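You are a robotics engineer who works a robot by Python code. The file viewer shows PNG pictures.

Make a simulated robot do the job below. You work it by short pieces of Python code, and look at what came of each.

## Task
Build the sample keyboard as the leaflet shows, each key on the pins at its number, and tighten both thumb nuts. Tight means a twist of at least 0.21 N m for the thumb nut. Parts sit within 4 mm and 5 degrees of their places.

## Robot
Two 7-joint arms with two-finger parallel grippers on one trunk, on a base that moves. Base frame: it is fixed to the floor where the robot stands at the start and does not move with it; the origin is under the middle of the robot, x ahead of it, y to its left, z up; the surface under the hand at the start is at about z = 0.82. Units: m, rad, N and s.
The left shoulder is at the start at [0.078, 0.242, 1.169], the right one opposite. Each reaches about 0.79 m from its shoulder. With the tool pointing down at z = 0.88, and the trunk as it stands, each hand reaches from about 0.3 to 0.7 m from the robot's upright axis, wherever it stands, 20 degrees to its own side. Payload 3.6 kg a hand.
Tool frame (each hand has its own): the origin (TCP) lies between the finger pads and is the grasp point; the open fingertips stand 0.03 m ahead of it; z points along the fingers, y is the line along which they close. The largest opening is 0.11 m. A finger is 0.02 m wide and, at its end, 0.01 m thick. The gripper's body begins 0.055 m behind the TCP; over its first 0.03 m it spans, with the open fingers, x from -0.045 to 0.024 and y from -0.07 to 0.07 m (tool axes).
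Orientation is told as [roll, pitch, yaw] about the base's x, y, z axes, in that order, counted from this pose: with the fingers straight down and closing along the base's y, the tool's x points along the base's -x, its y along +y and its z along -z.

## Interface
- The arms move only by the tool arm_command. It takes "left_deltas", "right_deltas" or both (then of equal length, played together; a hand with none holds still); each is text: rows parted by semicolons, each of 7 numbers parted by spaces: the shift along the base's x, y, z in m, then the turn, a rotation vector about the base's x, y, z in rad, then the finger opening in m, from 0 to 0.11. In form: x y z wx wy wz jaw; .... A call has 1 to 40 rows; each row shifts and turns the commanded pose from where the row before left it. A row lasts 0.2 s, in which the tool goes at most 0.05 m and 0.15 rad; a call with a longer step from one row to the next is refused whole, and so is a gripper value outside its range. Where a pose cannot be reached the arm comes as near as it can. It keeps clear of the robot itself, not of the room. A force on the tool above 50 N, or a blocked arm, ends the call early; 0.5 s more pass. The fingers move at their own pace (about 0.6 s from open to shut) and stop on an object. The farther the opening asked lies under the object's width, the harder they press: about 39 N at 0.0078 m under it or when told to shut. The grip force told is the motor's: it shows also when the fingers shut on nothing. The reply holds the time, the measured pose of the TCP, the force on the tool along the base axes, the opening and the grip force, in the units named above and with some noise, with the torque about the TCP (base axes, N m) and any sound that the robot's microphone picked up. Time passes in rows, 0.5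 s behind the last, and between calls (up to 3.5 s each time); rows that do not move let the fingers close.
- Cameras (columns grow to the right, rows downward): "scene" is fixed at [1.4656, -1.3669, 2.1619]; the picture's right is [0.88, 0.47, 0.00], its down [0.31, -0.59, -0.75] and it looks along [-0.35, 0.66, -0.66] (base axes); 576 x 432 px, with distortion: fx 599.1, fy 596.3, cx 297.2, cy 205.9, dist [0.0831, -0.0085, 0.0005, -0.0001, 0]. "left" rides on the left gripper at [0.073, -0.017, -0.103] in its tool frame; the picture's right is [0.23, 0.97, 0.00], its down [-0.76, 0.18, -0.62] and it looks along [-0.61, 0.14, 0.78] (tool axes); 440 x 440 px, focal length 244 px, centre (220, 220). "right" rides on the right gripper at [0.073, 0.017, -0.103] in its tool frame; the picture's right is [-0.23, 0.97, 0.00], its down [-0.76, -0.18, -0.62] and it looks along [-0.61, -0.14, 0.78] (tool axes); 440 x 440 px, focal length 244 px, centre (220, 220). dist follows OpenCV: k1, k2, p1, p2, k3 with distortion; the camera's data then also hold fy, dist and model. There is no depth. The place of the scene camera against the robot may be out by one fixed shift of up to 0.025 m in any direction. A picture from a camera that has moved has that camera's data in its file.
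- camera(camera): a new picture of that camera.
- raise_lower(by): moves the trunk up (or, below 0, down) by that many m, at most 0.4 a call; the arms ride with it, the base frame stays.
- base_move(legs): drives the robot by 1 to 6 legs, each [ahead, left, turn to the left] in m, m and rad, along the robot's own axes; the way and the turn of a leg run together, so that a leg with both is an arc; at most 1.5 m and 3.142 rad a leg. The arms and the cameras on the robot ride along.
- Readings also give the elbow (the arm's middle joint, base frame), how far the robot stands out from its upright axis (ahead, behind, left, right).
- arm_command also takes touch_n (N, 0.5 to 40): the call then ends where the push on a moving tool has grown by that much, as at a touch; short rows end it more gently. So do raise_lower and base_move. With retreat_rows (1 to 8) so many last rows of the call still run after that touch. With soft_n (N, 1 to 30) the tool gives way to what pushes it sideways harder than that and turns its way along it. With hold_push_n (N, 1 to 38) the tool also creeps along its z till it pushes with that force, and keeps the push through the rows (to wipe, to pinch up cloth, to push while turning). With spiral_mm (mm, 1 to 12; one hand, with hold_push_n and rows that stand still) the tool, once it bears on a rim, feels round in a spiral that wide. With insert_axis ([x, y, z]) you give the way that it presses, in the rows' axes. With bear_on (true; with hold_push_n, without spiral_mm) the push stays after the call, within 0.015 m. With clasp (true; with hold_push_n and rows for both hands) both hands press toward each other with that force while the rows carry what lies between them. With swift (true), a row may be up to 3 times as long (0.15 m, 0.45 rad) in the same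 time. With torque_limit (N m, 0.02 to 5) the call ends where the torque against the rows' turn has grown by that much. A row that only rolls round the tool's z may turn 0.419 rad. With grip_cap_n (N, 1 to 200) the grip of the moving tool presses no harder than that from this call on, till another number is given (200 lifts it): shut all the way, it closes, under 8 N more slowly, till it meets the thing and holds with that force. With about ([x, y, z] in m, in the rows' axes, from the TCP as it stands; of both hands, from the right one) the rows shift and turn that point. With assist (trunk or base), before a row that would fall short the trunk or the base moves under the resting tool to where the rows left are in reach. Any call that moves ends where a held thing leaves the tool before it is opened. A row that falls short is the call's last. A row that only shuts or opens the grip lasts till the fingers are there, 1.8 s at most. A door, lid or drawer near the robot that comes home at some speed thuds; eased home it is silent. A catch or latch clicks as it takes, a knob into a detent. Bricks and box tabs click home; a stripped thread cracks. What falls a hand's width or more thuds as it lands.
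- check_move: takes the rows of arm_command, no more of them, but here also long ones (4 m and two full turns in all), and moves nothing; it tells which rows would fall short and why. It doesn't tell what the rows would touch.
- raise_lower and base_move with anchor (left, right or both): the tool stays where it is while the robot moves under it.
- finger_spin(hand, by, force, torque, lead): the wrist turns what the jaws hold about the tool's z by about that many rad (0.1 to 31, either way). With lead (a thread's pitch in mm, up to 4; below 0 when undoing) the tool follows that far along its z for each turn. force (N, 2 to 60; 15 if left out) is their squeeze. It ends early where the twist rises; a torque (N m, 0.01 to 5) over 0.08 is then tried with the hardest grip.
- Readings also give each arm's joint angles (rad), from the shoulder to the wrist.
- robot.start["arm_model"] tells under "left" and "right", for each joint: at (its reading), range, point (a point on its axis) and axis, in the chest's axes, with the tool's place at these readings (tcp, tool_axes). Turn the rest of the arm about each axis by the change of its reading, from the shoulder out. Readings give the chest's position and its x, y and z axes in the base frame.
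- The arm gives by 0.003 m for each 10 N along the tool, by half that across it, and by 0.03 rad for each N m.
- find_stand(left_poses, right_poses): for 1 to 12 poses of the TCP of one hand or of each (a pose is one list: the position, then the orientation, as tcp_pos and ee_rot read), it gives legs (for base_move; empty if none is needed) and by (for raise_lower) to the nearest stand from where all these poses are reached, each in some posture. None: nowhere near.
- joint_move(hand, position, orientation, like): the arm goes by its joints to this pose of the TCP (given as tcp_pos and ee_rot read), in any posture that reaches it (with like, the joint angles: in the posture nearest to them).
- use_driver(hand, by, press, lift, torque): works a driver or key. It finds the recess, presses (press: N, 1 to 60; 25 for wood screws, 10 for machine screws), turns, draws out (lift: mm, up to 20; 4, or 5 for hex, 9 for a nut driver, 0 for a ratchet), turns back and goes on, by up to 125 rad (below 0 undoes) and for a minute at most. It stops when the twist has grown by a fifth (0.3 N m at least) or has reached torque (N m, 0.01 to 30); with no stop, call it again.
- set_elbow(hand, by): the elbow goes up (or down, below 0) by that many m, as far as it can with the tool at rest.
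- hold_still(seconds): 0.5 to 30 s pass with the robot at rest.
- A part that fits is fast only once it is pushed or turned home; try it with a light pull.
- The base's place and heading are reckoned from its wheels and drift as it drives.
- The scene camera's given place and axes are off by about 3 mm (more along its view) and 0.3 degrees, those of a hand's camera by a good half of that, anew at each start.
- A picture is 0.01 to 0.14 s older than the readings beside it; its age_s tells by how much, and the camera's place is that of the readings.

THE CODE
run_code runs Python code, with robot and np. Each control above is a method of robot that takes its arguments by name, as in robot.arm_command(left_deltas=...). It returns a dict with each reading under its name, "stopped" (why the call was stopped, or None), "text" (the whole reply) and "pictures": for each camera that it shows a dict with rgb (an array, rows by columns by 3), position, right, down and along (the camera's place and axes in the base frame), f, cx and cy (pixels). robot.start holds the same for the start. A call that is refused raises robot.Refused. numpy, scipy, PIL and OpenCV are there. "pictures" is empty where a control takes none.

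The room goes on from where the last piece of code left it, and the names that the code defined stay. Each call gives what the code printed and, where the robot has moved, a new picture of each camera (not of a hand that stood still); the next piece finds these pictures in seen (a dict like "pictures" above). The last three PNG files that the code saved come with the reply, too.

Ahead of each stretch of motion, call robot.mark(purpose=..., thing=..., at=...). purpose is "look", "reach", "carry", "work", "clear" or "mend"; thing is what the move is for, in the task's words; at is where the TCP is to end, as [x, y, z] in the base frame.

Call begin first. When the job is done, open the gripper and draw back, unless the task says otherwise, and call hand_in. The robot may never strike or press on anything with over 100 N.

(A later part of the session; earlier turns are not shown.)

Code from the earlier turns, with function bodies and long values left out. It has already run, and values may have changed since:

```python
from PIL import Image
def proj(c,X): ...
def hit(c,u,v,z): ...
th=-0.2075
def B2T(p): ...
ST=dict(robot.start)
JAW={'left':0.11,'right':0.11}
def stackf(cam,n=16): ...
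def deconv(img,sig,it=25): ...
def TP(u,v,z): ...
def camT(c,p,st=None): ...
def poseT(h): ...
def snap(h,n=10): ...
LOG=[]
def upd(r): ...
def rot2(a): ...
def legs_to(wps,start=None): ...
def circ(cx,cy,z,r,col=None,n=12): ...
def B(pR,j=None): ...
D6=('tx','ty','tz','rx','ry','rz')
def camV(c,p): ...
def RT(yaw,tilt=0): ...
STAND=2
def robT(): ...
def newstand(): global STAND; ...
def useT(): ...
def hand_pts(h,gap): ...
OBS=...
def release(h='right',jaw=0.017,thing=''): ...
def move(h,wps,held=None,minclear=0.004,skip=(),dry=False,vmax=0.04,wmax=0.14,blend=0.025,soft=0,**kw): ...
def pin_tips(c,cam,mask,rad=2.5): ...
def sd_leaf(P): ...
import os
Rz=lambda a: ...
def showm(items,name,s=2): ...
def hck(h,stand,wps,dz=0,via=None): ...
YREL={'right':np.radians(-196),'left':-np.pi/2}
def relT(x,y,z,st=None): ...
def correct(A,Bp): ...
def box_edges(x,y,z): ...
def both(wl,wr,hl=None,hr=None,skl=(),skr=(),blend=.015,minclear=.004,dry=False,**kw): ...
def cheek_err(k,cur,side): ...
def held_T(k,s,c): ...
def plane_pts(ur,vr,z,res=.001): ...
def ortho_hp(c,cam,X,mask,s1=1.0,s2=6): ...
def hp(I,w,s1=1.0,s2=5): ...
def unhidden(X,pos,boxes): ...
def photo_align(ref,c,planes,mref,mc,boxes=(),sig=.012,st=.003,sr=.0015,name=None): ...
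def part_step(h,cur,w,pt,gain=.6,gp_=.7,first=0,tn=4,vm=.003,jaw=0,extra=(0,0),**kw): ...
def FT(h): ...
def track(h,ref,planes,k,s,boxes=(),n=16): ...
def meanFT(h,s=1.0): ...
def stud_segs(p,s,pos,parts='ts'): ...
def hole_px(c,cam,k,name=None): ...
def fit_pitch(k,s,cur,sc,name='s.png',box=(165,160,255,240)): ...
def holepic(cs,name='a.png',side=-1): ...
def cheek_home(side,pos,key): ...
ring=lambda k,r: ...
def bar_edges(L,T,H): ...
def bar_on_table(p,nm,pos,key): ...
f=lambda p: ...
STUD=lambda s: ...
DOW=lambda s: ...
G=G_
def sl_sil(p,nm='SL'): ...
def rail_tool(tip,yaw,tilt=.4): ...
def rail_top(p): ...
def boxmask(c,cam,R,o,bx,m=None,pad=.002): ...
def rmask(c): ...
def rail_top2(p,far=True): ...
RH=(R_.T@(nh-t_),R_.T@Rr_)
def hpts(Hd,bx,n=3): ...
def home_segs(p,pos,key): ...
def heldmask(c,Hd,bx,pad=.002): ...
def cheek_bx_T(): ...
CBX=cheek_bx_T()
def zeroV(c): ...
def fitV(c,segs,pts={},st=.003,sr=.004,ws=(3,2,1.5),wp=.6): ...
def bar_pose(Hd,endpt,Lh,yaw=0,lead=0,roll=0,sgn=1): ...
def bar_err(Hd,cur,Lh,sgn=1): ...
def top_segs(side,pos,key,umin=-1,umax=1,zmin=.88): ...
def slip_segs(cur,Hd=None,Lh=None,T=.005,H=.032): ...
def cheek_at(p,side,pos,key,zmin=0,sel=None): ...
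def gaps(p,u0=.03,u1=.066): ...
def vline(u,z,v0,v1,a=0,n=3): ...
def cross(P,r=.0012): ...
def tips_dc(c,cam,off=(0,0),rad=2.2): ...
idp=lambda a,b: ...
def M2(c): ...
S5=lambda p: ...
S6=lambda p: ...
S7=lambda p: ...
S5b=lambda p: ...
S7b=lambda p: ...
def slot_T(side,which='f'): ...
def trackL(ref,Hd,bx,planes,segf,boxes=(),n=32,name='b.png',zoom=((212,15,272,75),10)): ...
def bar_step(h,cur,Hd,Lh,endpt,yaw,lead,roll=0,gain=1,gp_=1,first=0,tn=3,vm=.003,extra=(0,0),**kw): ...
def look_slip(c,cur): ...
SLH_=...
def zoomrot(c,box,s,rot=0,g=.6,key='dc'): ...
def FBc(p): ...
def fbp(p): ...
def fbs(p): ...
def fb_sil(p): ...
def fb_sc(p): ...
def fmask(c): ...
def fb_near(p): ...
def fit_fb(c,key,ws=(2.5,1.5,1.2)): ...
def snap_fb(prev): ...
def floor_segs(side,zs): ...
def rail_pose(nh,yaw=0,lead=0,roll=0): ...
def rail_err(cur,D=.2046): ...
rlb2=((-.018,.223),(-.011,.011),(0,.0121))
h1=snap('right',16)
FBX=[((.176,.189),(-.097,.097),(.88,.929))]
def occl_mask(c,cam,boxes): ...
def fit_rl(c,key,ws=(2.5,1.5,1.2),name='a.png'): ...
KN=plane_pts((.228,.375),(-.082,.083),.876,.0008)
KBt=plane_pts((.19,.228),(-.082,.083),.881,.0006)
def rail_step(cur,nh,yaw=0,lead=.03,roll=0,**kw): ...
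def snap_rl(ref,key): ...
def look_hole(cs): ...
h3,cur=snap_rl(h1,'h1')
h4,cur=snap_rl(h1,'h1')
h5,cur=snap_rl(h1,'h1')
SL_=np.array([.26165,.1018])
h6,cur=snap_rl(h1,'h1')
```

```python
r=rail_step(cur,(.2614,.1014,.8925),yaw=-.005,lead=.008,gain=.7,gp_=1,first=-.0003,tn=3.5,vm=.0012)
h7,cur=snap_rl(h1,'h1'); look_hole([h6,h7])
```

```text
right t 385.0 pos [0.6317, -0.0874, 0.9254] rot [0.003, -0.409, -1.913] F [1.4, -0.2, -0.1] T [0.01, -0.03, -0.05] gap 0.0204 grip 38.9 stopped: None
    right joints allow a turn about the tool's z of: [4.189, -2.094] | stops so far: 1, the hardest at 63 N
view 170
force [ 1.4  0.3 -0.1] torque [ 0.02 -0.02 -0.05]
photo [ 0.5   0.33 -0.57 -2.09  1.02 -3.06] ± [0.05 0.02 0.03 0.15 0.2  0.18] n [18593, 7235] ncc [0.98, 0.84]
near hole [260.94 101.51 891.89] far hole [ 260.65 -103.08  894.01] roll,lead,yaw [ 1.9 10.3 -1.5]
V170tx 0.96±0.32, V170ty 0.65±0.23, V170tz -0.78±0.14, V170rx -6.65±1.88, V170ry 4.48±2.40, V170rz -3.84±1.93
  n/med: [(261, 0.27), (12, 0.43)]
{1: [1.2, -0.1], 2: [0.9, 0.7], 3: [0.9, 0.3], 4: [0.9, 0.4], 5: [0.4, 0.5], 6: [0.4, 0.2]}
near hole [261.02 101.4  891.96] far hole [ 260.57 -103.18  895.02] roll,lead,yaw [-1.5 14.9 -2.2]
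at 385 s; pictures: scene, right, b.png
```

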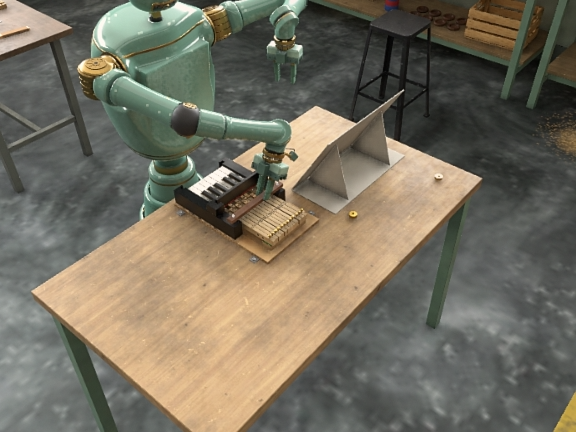

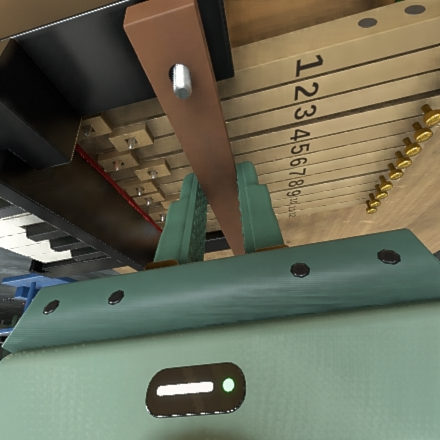

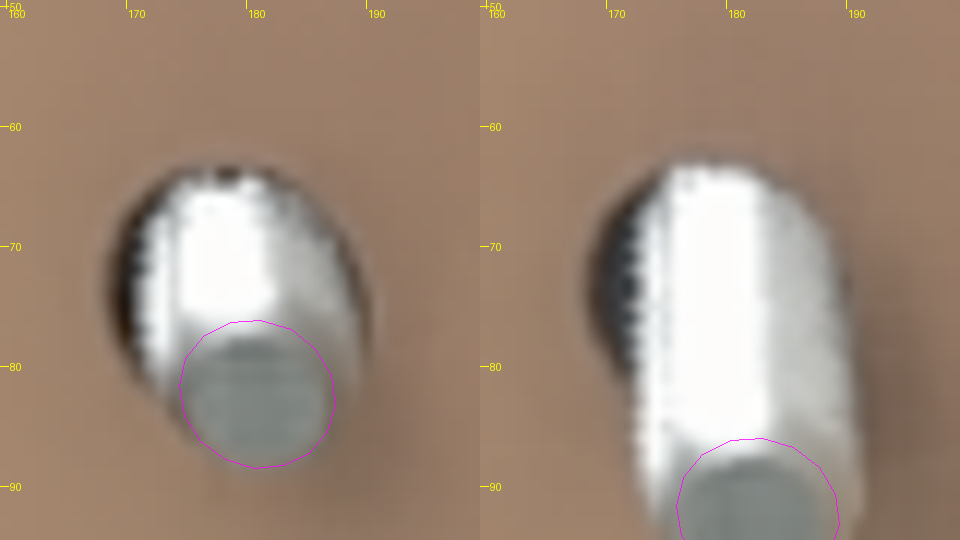

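```python
r=rail_step(cur,(.2613,.1015,.8825),yaw=-.004,lead=.002,gain=.7,gp_=.8,first=-.001,tn=4,vm=.002)
h8,cur=snap_rl(h1,'h1')
```

```text
right t 386.7 pos [0.6323, -0.0872, 0.9183] rot [0.006, -0.407, -1.915] F [0.9, 0.4, 2.5] T [0.17, -0.03, -0.07] gap 0.0203 grip 38.8 stopped: None
    right joints allow a turn about the tool's z of: [4.189, -2.094] | stops so far: 1, the hardest at 63 N
view 171
force [0.7 0.7 2.5] torque [ 0.17  0.03 -0.07]
photo [ 0.91 -0.23 -0.95 -2.86 -2.19 -2.56] ± [0.05 0.02 0.03 0.15 0.21 0.2 ] n [18107, 6502] ncc [0.98, 0.82]
near hole [261.21 101.3  883.67] far hole [ 260.69 -103.3   884.6 ] roll,lead,yaw [ 5.5  4.5 -2.6]
V171tx 1.37±0.36, V171ty -0.35±0.27, V171tz -0.95±0.21, V171rx -4.12±2.36, V171ry 1.58±3.19, V171rz -4.25±1.97
  n/med: [(214, 0.34), (12, 0.41)]
{1: [1.2, 0.4], 2: [1.1, 0.6], 3: [0.9, 0.2], 4: [0.8, 0.1], 5: [0.4, -0.2], 6: [0.1, 0.2]}
near hole [261.22 101.07 883.79] far hole [ 260.36 -103.52  884.98] roll,lead,yaw [ 1.7  5.8 -4.2]
at 387 s; pictures: scene, right
```

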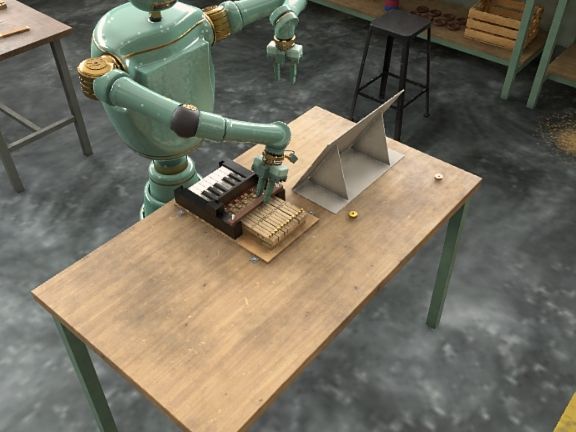

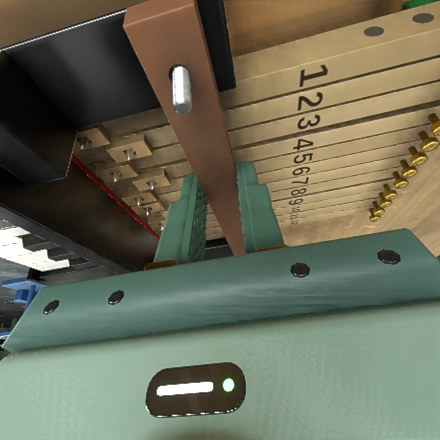

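```python
release('right',jaw=.034,thing='stop rail')
h9=snap('right',16); h9['mask2']=heldmask(h9,RH,rlb2,pad=.004); FT('right')
for j,a_ in enumerate(D6): G['V%d'%h9['id']+a_]=G['V%d'%h8['id']+a_]
G.update(photo_align(h8,h9,[KN,KBt],h8['mask2'],h9['mask2'],CBX+FBX,st=.003,sr=.01))
def rail_home(z=.8856): 
    o=np.array([.2608,-.0004,z]); return [(o+Rz(np.pi/2)@a_,o+Rz(np.pi/2)@b_) for a_,b_ in box_edges((-.12,.12),(-.011,.011),(0,.012))]
a=camV(h9,G); sc=stackf('scene',12); sc['stand']=0; cs=camT(sc,G)
showm([(a,rail_home(),(110,0,290,260),4)],'a.png'); showm([(cs,rail_home(),(215,170,295,235),10)],'b.png'); os.remove('_t.png')
```

```text
gap 0.0337 F [-0.4, -0.3, -0.1]
view 172
force [-0.3 -0.4 -0.1] torque [ 0.   -0.04 -0.03]
photo [ 1.07  0.77 -0.82 -1.86  3.08 -6.  ] ± [0.05 0.02 0.03 0.14 0.2  0.19] n [16548, 5804] ncc [0.99, 0.94]
at 387 s; pictures: scene, right, a.png, b.png
```

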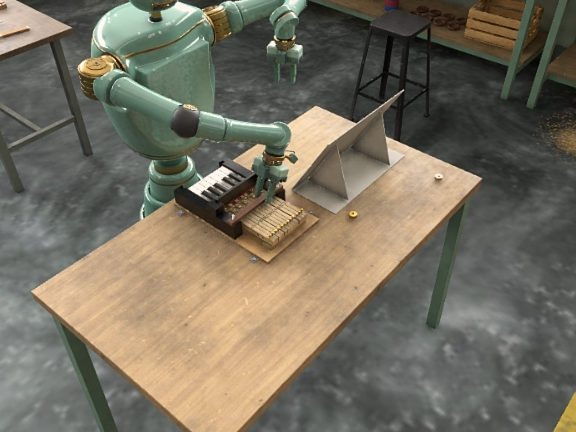

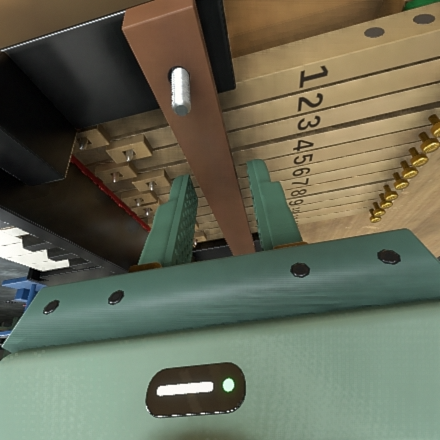

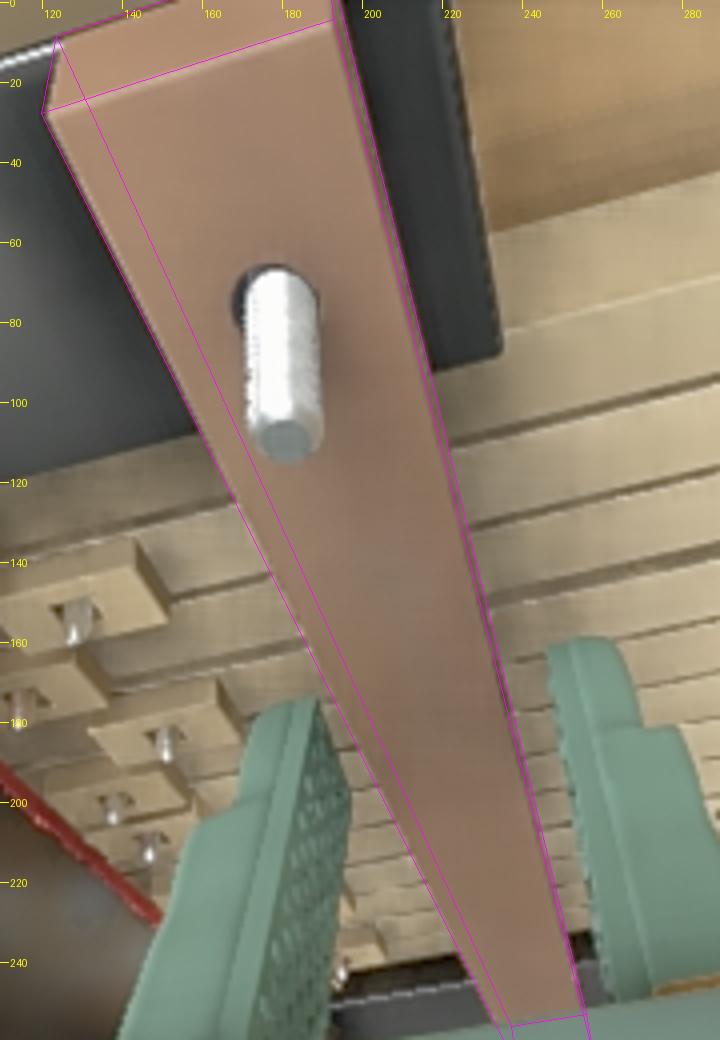

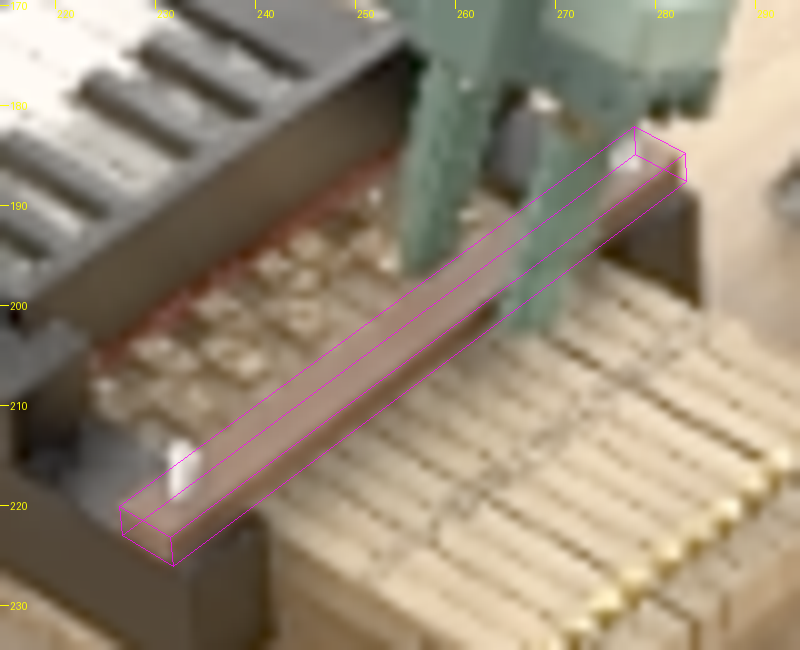

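```python
last=None
for l in LOG:
    if 'robot x, y, heading' in l:
        x=tuple(l['robot x, y, heading'])
        if last is None or np.abs(np.array(x)-last).max()>.02:
            print(l['time_s'],np.round([*B2T([x[0],x[1],0])[:2],(x[2]-th+np.pi)%(2*np.pi)-np.pi],3),l.get('stands out'),l.get('chest position')); last=np.array(x)
print(robot.start['text'][:2500])
Image.open('body.png').save('a.png'); Image.open('floor.png').save('b.png')
```

```text
9.8 [-0.363 -0.091  0.342] [0.642, 0.27, 0.403, 0.392] [0.0587, -0.0009, 1.1698]
17.9 [-0.144 -0.163  0.137] [0.616, 0.328, 0.385, 0.392] [0.2388, -0.1534, 1.1694]
68.8 [ 1.088 -0.038 -2.809] [0.483, 0.297, 0.57, 0.541] [1.3502, -0.4397, 1.252]
71.1 [ 0.952 -0.08  -2.809] [0.482, 0.308, 0.569, 0.541] [1.2061, -0.4362, 1.2507]
192.9 [ 1.103 -0.033 -2.811] [0.461, 0.292, 0.599, 0.558] [1.3582, -0.4382, 1.2508]
212.7 [ 0.743  1.122 -1.553] [0.513, 0.319, 0.599, 0.495] [1.4427, 0.7317, 1.2535]
224.2 [-0.373  0.193  0.529] [0.513, 0.315, 0.6, 0.494] [0.1245, 0.2789, 1.2522]
226.2 [-0.26   0.231  0.564] [0.512, 0.284, 0.599, 0.495] [0.2386, 0.2791, 1.2517]
270.0 [-0.22  -0.068  0.054] [0.457, 0.315, 0.6, 0.617] [0.1788, -0.0326, 1.2539]
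345.2 [-0.25   0.069  0.021] [0.545, 0.318, 0.397, 0.569] [0.1947, 0.107, 1.2564]
time_s: 0.0
left_tcp_pos: [0.4412, 0.3545, 1.1883]
left_ee_rot: [0.0, 0.001, 0.002]
left_wrist_force: [-0.6, -0.3, -0.2]
left_torque: [0.01, -0.03, -0.01]
left_finger_gap: 0.1102
left_finger_force: 0.0
left_joint angles: [2.578, 1.049, -1.998, 1.73, 2.861, -2.304, 1.494]
left_elbow: [0.2031, 0.5011, 1.2934]
right_tcp_pos: [0.4384, -0.0614, 1.1538]
right_ee_rot: [0.0, 0.002, 0.0]
right_wrist_force: [-0.4, -0.7, 0.5]
right_torque: [0.01, 0.02, 0.01]
right_finger_gap: 0.1101
right_finger_force: 0.0
right_joint angles: [2.279, 0.382, -1.689, 1.703, -1.693, 1.95, -2.48]
right_elbow: [0.3353, -0.3296, 1.3218]
trunk travel left (down, up): [-0.285, 0.478]
robot x, y, heading: [0.0015, 0.0006, -0.004]
stands out: [0.497, 0.27, 0.572, 0.392]
chest position: [0.0589, -0.0001, 1.1708]
chest axes: [[0.9868, 0.0, -0.1619], [0.0, 1.0, -0.0001], [0.1619, 0.0001, 0.9868]]
at 387 s; pictures: a.png, b.png
```

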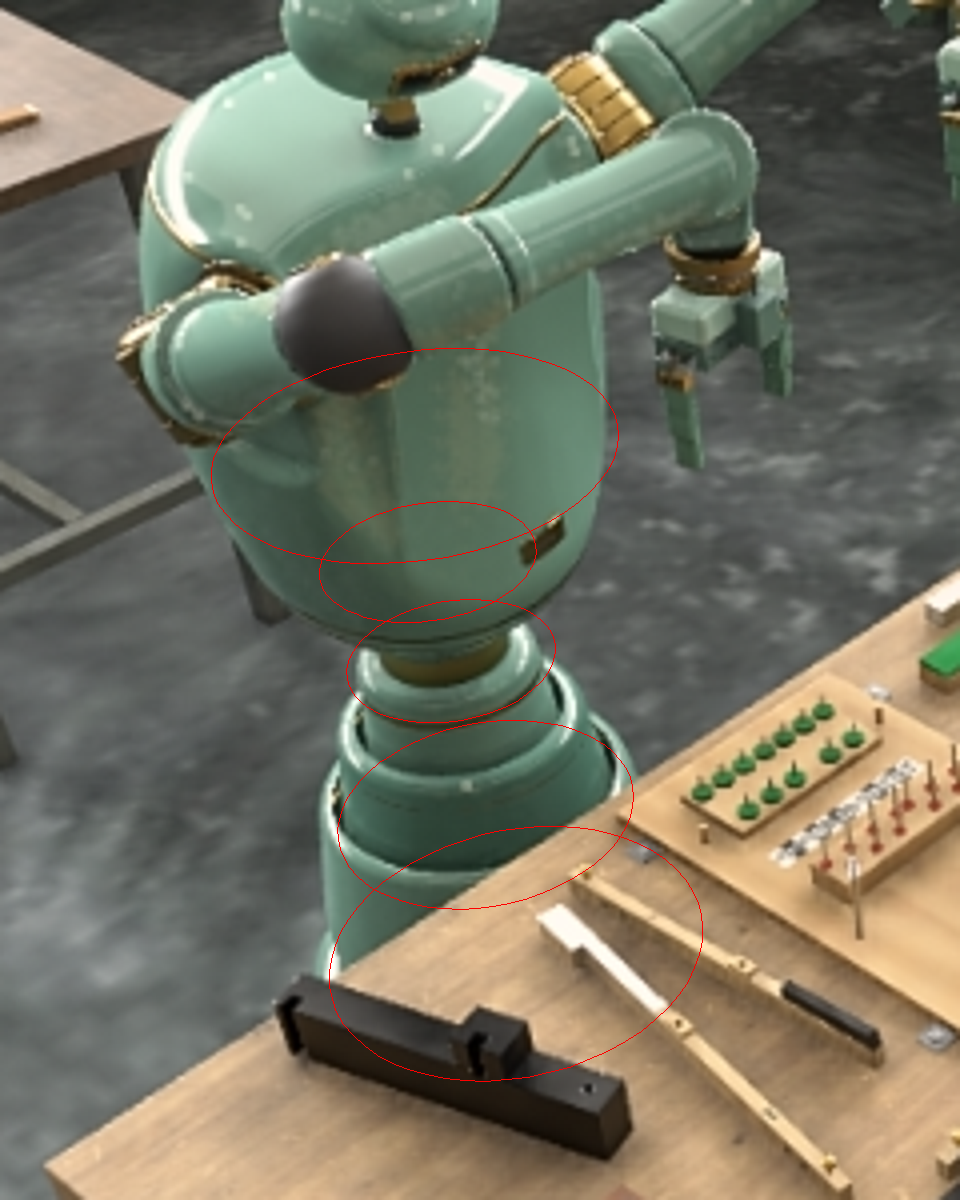

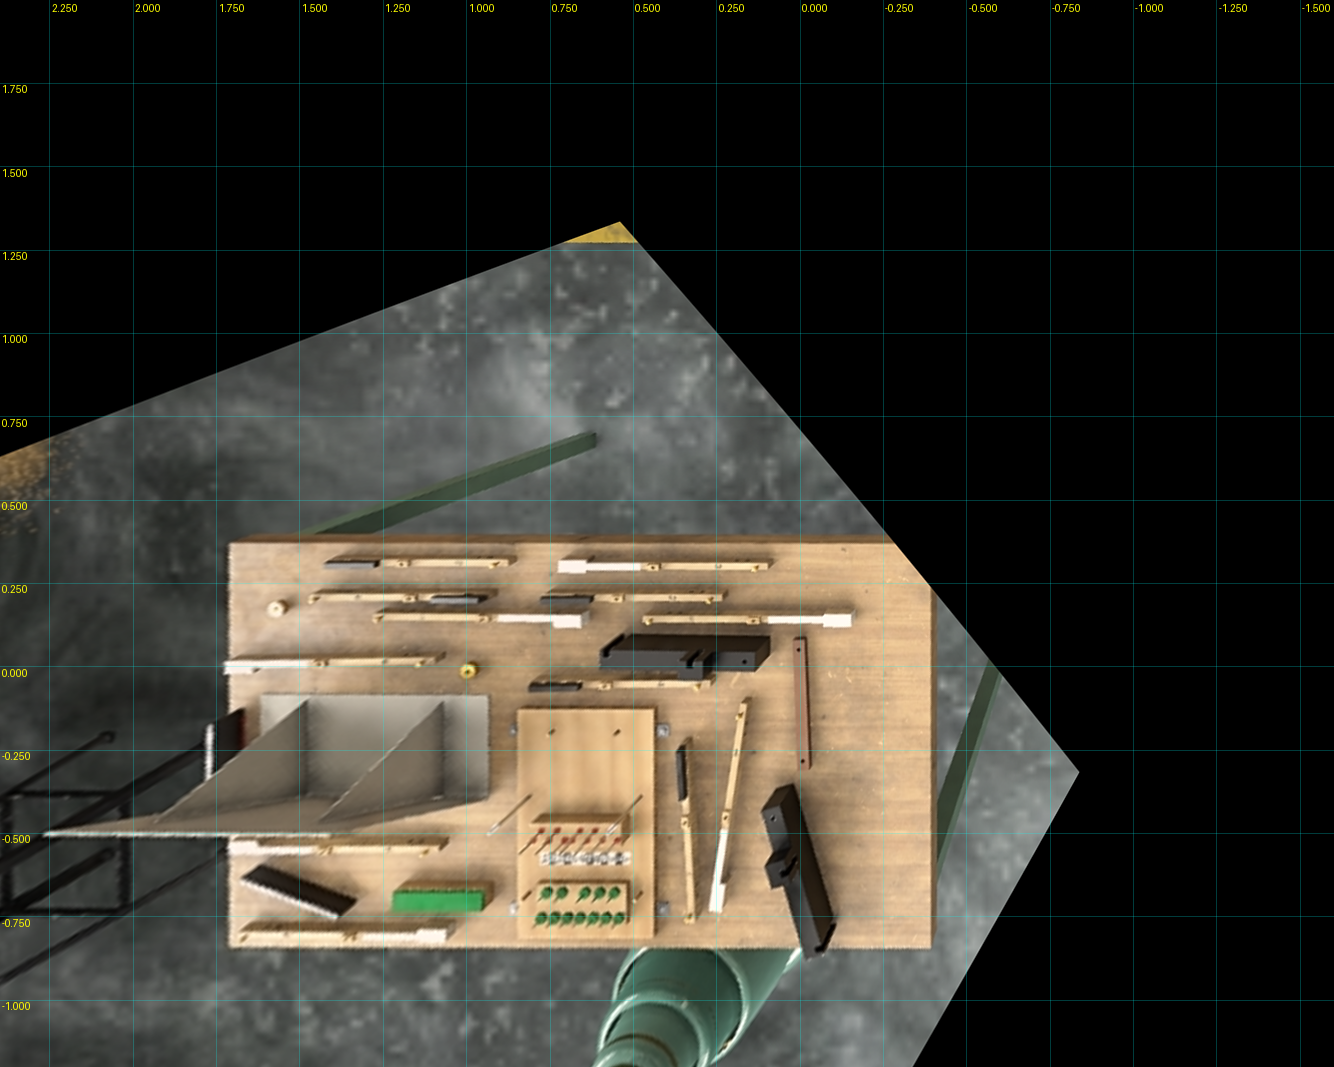

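```python
showm([(cs,[],(415,305,455,335),12),(cs,[],(340,200,368,228),12),(cs,[],(425,165,453,193),12)],'a.png'); os.remove('_t.png')
print('leg',hit(cs,433,326,0.),'corner',hit(cs,483,177,.819),'nuts',hit(cs,353,213.6,.828),hit(cs,438.6,176.6,.828))
YREL['left']=-1.22; YREL['right']=-1.59
F1=(.925,.31,np.pi-.35); F2=(.925,-.28,np.pi+.35)
for y in(0,-.6):
    print('L nut1',hck('left',F1,[((.487,.217,.95),F1[2]+y,0),((.487,.217,.85),F1[2]+y,0)]),'| stud',hck('left',F1,[((.2608,.1023,1.0),F1[2]+y,0),((.2608,.1023,.925),F1[2]+y,0)]))
    print('R nut2',hck('right',F1,[((.604,.566,.95),F1[2]+y,0),((.604,.566,.85),F1[2]+y,0)]),'| stud',hck('right',F2,[((.2608,-.1023,1.0),F2[2]+y,0),((.2608,-.1023,.925),F2[2]+y,0)]))
print(robot.start['arm_model']['left'])
```

```text
leg [0.69328705 0.61299047 0.        ] corner [0.72125108 0.67171756 0.819     ] nuts [0.48922255 0.21663147 0.828     ] [0.6057722  0.56487861 0.828     ]
L nut1 ok | stud ok
R nut2 ok | stud 7 rows: row 6, 7 (row 6: joint 7 at its end (1 is at the shoulder); short by 0.004 m and 0.035 rad; another posture of the arm reaches the last pose; with ass
L nut1 ok | stud ok
R nut2 ok | stud ok
{'at': [2.57768, 1.04929, -1.99788, 1.7298, 2.8599, -2.30349, 1.494], 'range': [[-1.15192, 2.96706], [-0.40143, 2.56563], [-2.56563, 2.56563], [0.03491, 2.51327], [-2.86234, 2.86234], [-2.86234, 2.86234], [-3.00197, 3.00197]], 'point': [[0.0193, 0.1735, 0.0002], [0.0193, 0.2416, 0.0002], [0.0442, 0.3227, 0.0397], [0.1248, 0.4988, 0.1447], [0.2024, 0.4678, 0.1933], [0.3434, 0.3532, 0.2665], [0.3523, 0.3532, 0.2122]], 'axis': [[0.0, -1.0, -0.0001], [-0.8454, -0.0001, 0.5341], [-0.2661, -0.867, -0.4213], [0.5777, 0.2064, -0.7897], [-0.7198, 0.5851, -0.3736], [-0.9332, -0.0678, 0.3529], [-0.1629, 0.0, 0.9867]], 'slides': [False,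 False, False, False, False, False, False], 'tcp': [0.3743, 0.3532, 0.079], 'tool_axes': [[-0.9867, -0.0016, -0.1629], [-0.0016, 1.0, -0.0003], [0.1629, 0.0, -0.9867]]}
at 387 s; pictures: scene, a.png
```

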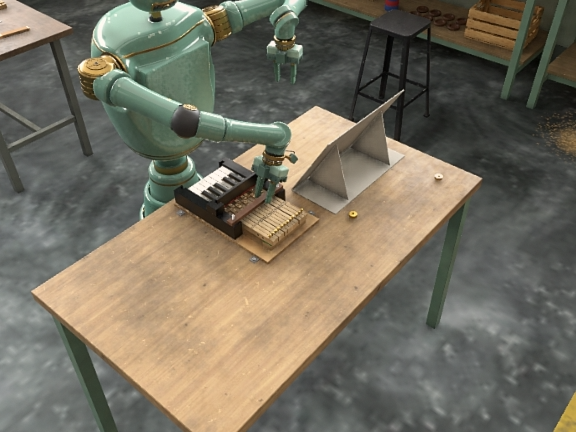

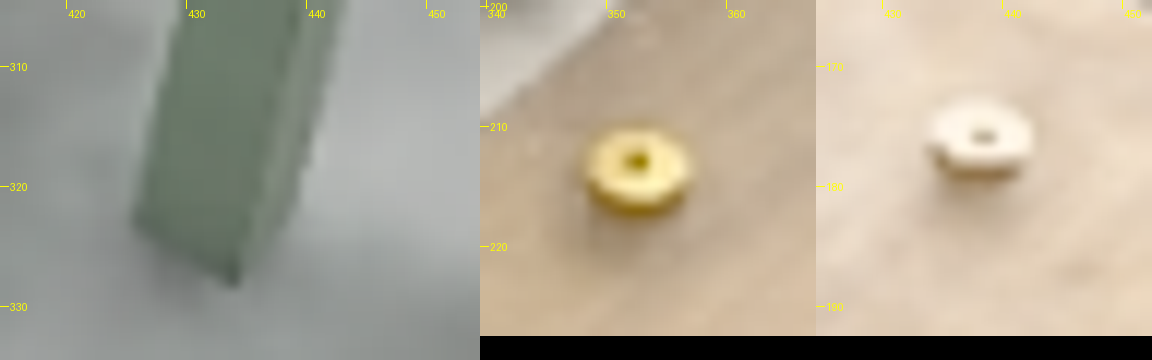

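```python
OBS['rail']=({'u':.2608,'v':0,'a':0},(-.011,.011),(-.12,.12),(.87,.898))
pr,Rr=poseT('right'); st=robT()
wr=[B((pr+[0,.005,.04],Rr),.036),B((np.r_[relT(.42,-.09,1.02)],RT(st[2]-1.25,.2)),.045),B((relT(.34,-.16,1.05),RT(st[2]-.9,0)),.05)]
robot.mark(purpose='clear',thing='stop rail',at=TP(*relT(.34,-.16,1.05)).tolist())
r=move('right',wr,skip=('rail',))
if r:
    print(ST['stands out'])
    lg=legs_to([(-.425,.67,0),(-.025,1.075,-np.pi/2),(.735,1.075,-np.pi/2),(1.122,.69,-np.pi),(1.06,.36,-np.pi-.3)]); print(np.round(lg,3))
```

```text
8 rows: every row is in reach
clear(mm,row): {'hand-leaf': (37, 1), 'hand-pins': (20, 1), 'hand-keys': (16, 1), 'hand-CL': (49, 1), 'hand-CLb': (41, 1), 'hand-fall': (27, 3)}
right t 389.5 pos [0.4314, -0.1465, 1.0502] rot [0.002, 0.001, -1.224] F [-0.3, 0.1, -0.1] T [-0.02, 0.01, 0.02] gap 0.0499 grip 0.2 stopped: None
    right joints allow a turn about the tool's z of: [4.887, -1.92] | stops so far: 1, the hardest at 63 N
elbow [ 0.05 -0.37  1.28] arm axis to leaflet 0.436 q [1.826, 0.801, -1.759, 2.33, -2.079, 1.731, -1.251]
[0.395, 0.318, 0.595, 0.512]
[[-0.168  0.603 -0.021]
 [-0.004  0.632 -1.571]
 [ 0.     0.76   0.   ]
 [-0.002  0.606 -1.571]
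 [ 0.012  0.337 -0.3  ]]
at 390 s; pictures: scene, right
```

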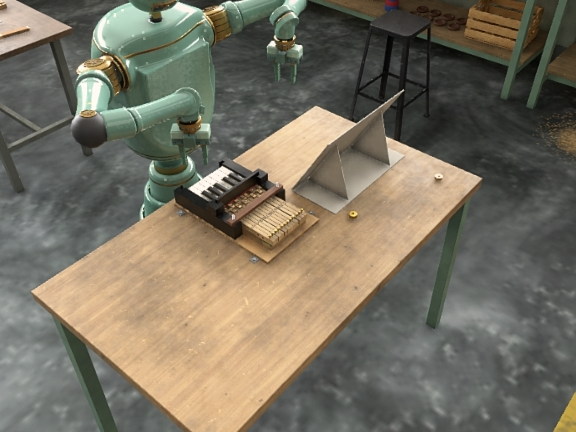

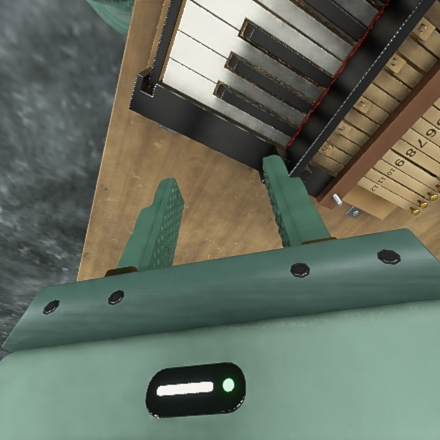

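```python
k1=snap('right',16); k1['mask2']=k1['mask']; zeroV(k1)
for j,a_ in enumerate(D6): G['V%d'%k1['id']+a_]=[.001,0,0,0,0,0][j]
a=camV(k1,G); sg=[s for s in cheek_at(G,-1,a['position'],'k1',.88) if np.linalg.norm(s[1]-s[0])>.0035]
a=fitV(k1,sg,pin_tips(k1,a,k1['mask'],rad=3),ws=(3,2,1.5))
FBH_=[(np.array([.1818,0,.882])+Rz(np.pi/2)@a_,np.array([.1818,0,.882])+Rz(np.pi/2)@b_) for a_,b_ in bar_edges(.192,.01,.046)]
showm([(a,SLH_,(120,10,200,120),6),(a,FBH_+rail_home()+circ(.2608,-.1023,.9147,.003),(265,110,375,220),6)],'a.png'); os.remove('_t.png')
def sweep(lg):
    st=robT().copy(); best=9
    pts=[]
    for h_ in('left','right'):
        p,R=poseT(h_); P=p+hand_pts(h_,JAW[h_])@R.T; e=B2T(np.array(ST[h_+'_elbow'])); P=np.vstack([P,[e+d for d in np.r_[np.eye(3),-np.eye(3)]*.06]]); pts.append(np.c_[(P[:,:2]-st[:2])@rot2(st[2]),P[:,2]])
    pts=np.vstack(pts); dl=9; dt=9
    for l in lg:
        for i in range(20):
            t=l[2]/20; st[:2]+=rot2(st[2]+t/2)@np.array(l[:2])/20; st[2]+=t
            P=np.c_[pts[:,:2]@rot2(st[2]).T+st[:2],pts[:,2]]; best=min(best,sd_leaf(P).min())
            dl=min(dl,min(np.linalg.norm(st[:2]-q) for q in([.678,.622],[.01,.622],[.678,-.585],[.01,-.585])))
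            dt=min(dt,np.linalg.norm(np.maximum(0,np.maximum(np.array([-.031,-.631])-st[:2],st[:2]-[.722,.672]))))
    print('end',st.round(3),'leaflet',round(best,3),'legs',round(dl,3),'table edge',round(dt,3))
sweep(lg)
```

```text
view 173
V173tx 0.63±1.03, V173ty -1.53±1.01, V173tz 1.98±0.47, V173rx 0.87±3.40, V173ry 0.74±3.27, V173rz 0.21±1.53
  n/med: [(191, 0.35), (12, 0.76)]
end [ 1.06   0.36  -3.442] leaflet 0.048 legs 0.406 table edge 0.228
at 390 s; pictures: a.png
```

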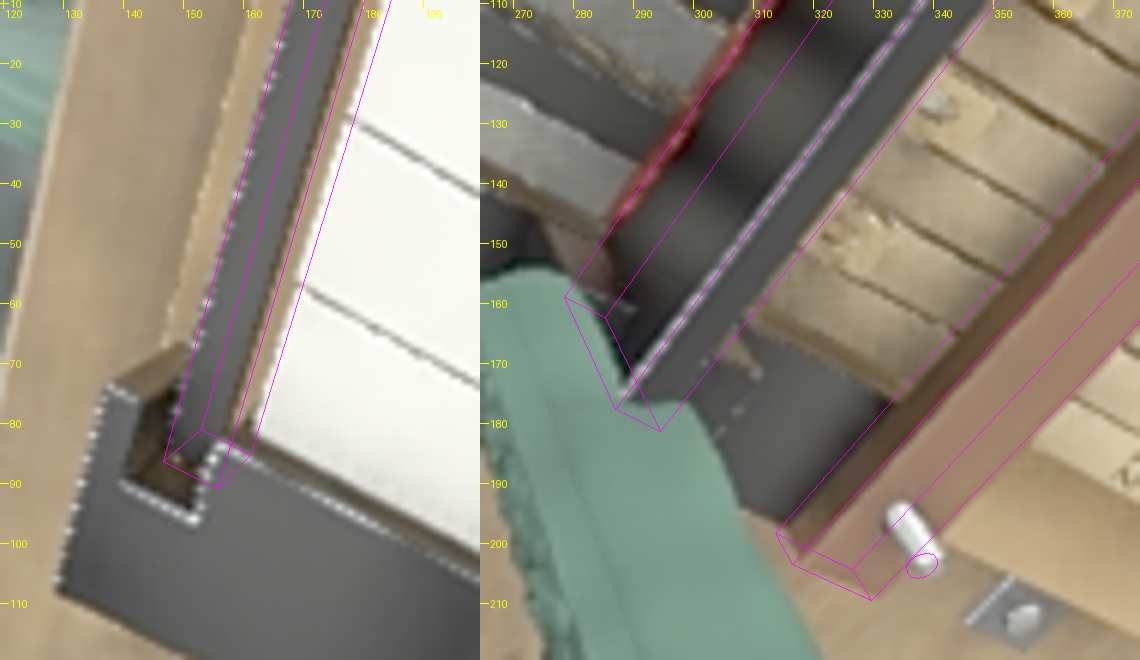

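```python
for n in range(1,6): sweep(lg[:n])
```

```text
end [-0.425  0.67   0.   ] leaflet 0.263 legs 0.406 table edge 0.228
end [-0.025  1.075 -1.571] leaflet 0.148 legs 0.406 table edge 0.228
end [ 0.735  1.075 -1.571] leaflet 0.048 legs 0.406 table edge 0.228
end [ 1.122  0.69  -3.142] leaflet 0.048 legs 0.406 table edge 0.228
end [ 1.06   0.36  -3.442] leaflet 0.048 legs 0.406 table edge 0.228
at 390 s; pictures: none, as the robot has not moved
```

```python
lg=legs_to([(-.425,.69,0),(-.01,1.105,-np.pi/2),(.71,1.105,-np.pi/2),(1.122,.69,-np.pi),(1.06,.35,-np.pi-.3)]); sweep(lg)
robot.mark(purpose='reach',thing='thumb nuts',at=TP(.487,.217,.86).tolist())
r=upd(robot.base_move(legs=lg)); print(r['stopped'],r['time_s']); newstand(); useT(); print(robT(),STAND)
n1=snap('left',24); n2=snap('right',16); print(poseT('left')[0],poseT('right')[0])
NUT={1:np.array([.489,.2166]),2:np.array([.6058,.565])}
TE=[(np.array(a_),np.array(b_)) for a_,b_ in zip([(-.031,.672,.819),(.722,.672,.819)],[(.722,.672,.819),(.722,-.63,.819)])]
ns=sum([circ(*NUT[i],.828,.015,n=16) for i in(1,2)],[])+[(a_+(b_-a_)*t,a_+(b_-a_)*(t+.1)) for a_,b_ in TE for t in np.arange(0,1,.1)]
showm([(camV(n1,G),ns,(0,0,440,280),2),(camV(n2,G),ns,(0,0,440,280),2)],'a.png'); os.remove('_t.png')
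```

```text
end [ 1.06   0.35  -3.442] leaflet 0.079 legs 0.402 table edge 0.228
None 409.0
[1.07231962 0.36799683 2.81684492] 10
view 174
view 175
[0.66999831 0.19783274 1.12963227] [0.80702184 0.62802028 1.05020865]
at 409 s; pictures: scene, right, left, a.png
```

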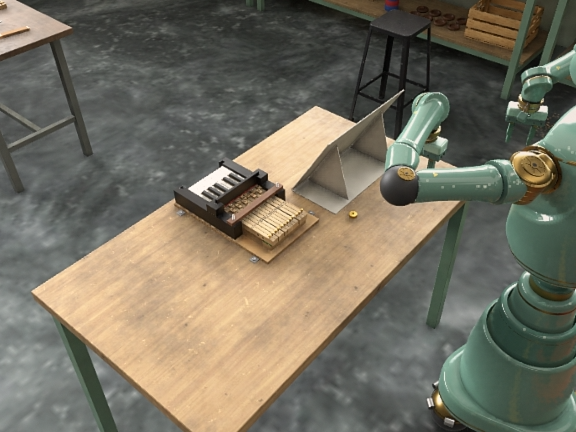

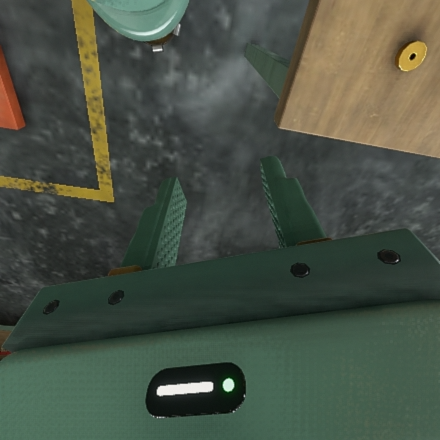

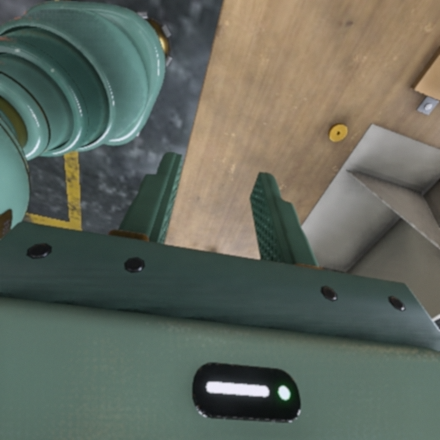

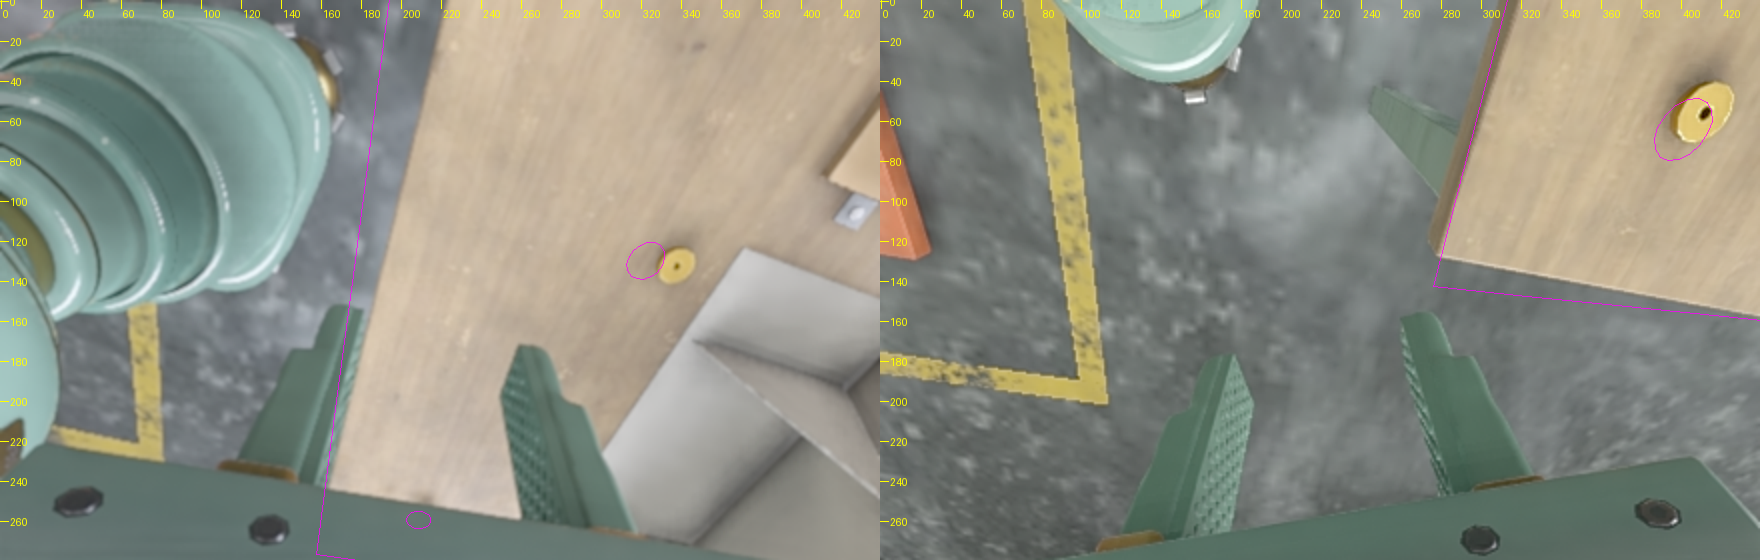

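```python
a1,a2=camV(n1,G),camV(n2,G)
A=[hit(a1,337.8,132.2,.828),hit(a2,412,55.7,.828),hit(a2,279.3,127,.819)]
correct(A,[[*NUT[1],0],[*NUT[2],0],[.7213,.6715,0]])
sc=stackf('scene',12); sc['stand']=0; cs=camT(sc,G); st=robT()
sg=circ(st[0],st[1],.1,.27,n=36)+circ(st[0],st[1],.03,.32,n=36)
showm([(cs,sg,(410,300,576,432),5),(camV(n2,G),sg+ns,(80,0,440,160),2)],'a.png'); os.remove('_t.png')
```

```text
robot [1.0887 0.4099 2.881 ] resid [[1.1, 0.2], [-2.1, 1.8], [1.0, -2.1]]
at 409 s; pictures: a.png
```

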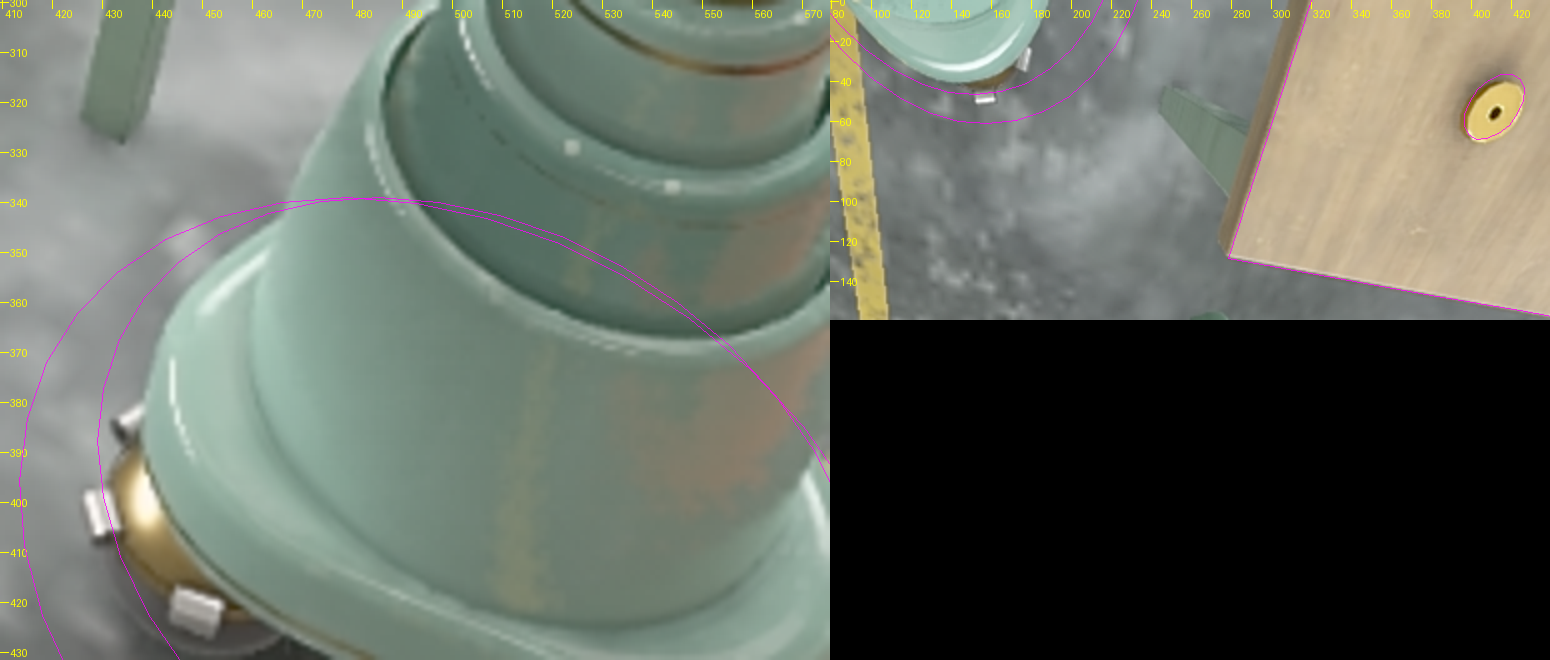

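```python
lg=legs_to([F1]); print(lg); sweep(lg)
r=upd(robot.base_move(legs=lg)); print(r['stopped'],r['time_s']); newstand(); useT(); print(robT(),STAND)
n3=snap('left',24); n4=snap('right',16); print(poseT('left')[0],poseT('right')[0])
showm([(camV(n3,G),ns,(0,0,440,280),2),(camV(n4,G),ns,(0,0,440,280),2)],'a.png'); os.remove('_t.png')
```

```text
[[0.12611467572621649, 0.1445554518142216, -0.08936766566337129]]
end [0.925 0.31  2.792] leaflet 0.085 legs 0.398 table edge 0.203
None 411.4
[0.92373764 0.30499028 2.78496032] 11
view 176
view 177
[0.51528177 0.150088   1.12978412] [0.66429135 0.57620282 1.04997684]
at 411 s; pictures: scene, right, left, a.png
```

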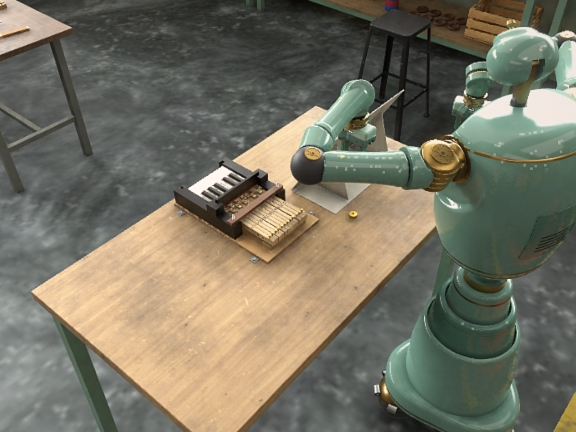

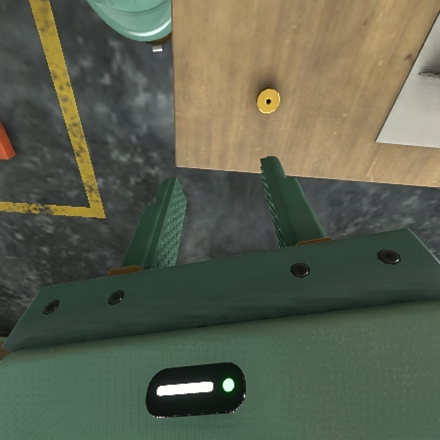

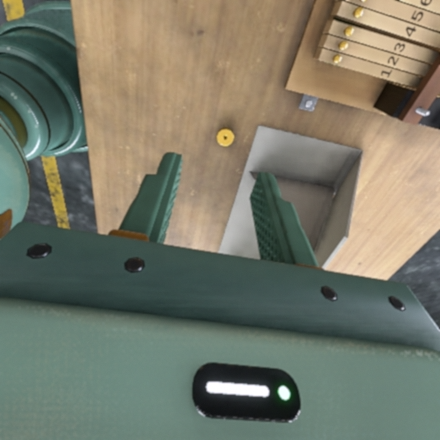

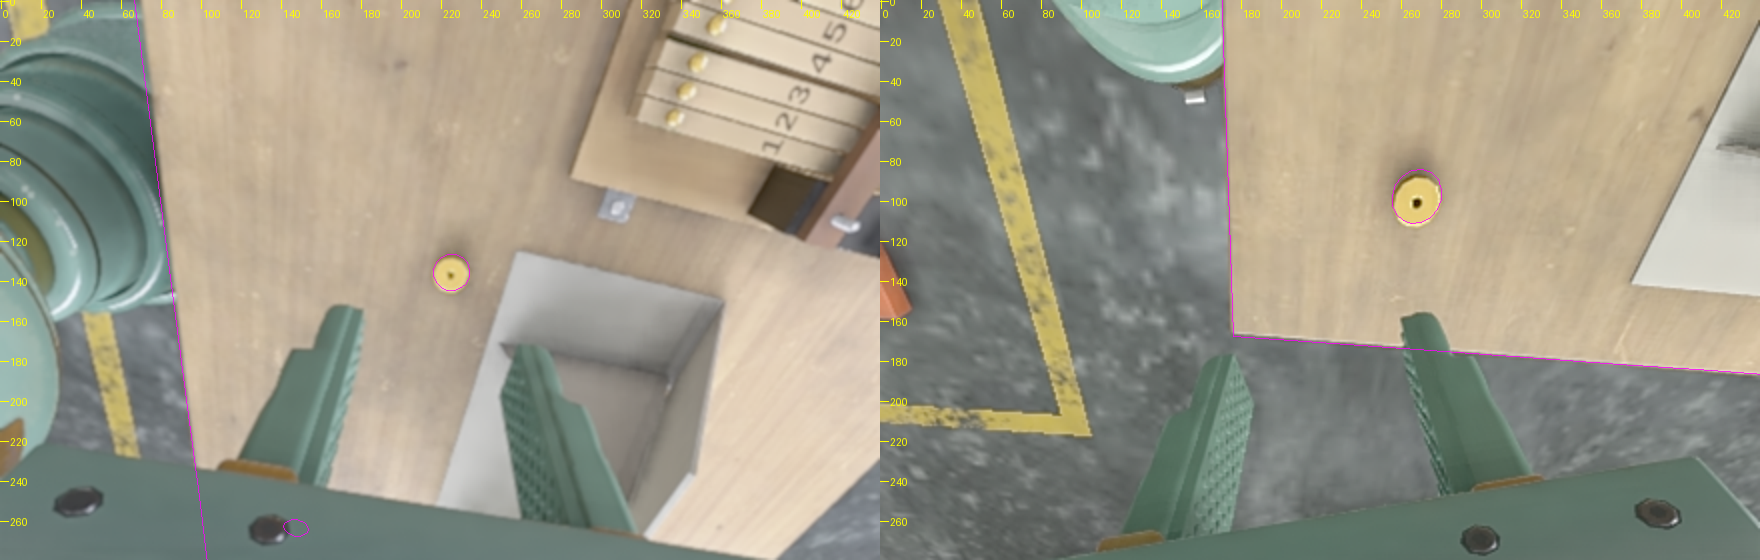

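```python
a1,a2=camV(n3,G),camV(n4,G)
N1=hit(a1,224.7,136.7,.828); N2=hit(a2,267.8,100.3,.828); print(N1,N2)
st=robT(); YL=2.75; YR=st[2]-.9
wl=[B(((.497,.2,1.0),RT(2.45)),.046),B(((N1[0],N1[1],.893),RT(YL)),.046)]
wr=[B(((N2[0],N2[1],.893),RT(YR)),.046)]
robot.mark(purpose='reach',thing='thumb nuts',at=TP(N1[0],N1[1],.852).tolist())
r=both(wl,wr,minclear=.008)
if r:
    n5=snap('left',32); n6=snap('right',16); n5['dc']=deconv(n5['flt'],1.0,12).astype(float)
    its=[]
    for c_,N in((n5,N1),(n6,N2)):
        a=camV(c_,G); uv=proj(a,N)[0].astype(int); its.append(({**a,'flt':c_.get('dc',c_['flt'])},[],(uv[0]-35,uv[1]-35,uv[0]+35,uv[1]+35),10))
    showm(its,'a.png'); os.remove('_t.png')
```

```text
[0.48962969 0.21806325 0.828     ] [0.60548313 0.56733345 0.828     ]
clear(mm,row): {'hand-leaf': (15, 6)}
clear(mm,row): {}
11 every row is in reach
left t 414.6 pos [0.8815, 0.01, 0.8927] rot [0.0, -0.001, 2.337] F [-0.4, -0.8, -0.2] T [-0.01, -0.03, -0.01] gap 0.0457 grip 0.0 stopped: None
    left joints allow a turn about the tool's z of: [4.538, -1.396] | right joints allow a turn about the tool's z of: [4.712, -2.094] | stops so far: 1, the hardest at 63 N
right t 414.6 pos [1.1286, 0.2821, 0.8931] rot [-0.001, -0.001, 1.478] F [-0.6, -0.3, -1.3] T [0.0, 0.02, 0.01] gap 0.0469 grip 0.0 stopped: None
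    left joints allow a turn about the tool's z of: [4.538, -1.396] | right joints allow a turn about the tool's z of: [4.712, -2.094] | stops so far: 1, the hardest at 63 N
elbow [ 0.52 -0.05  1.19] arm axis to leaflet 0.087 q [1.442, 0.932, -1.862, 2.058, 1.628, -1.45, 1.59]
elbow [0.76 0.79 1.19] arm axis to leaflet 0.204 q [1.494, 0.599, -1.906, 1.948, -2.302, 1.459, -1.236]
view 178
view 179
at 415 s; pictures: scene, right, left, a.png
```

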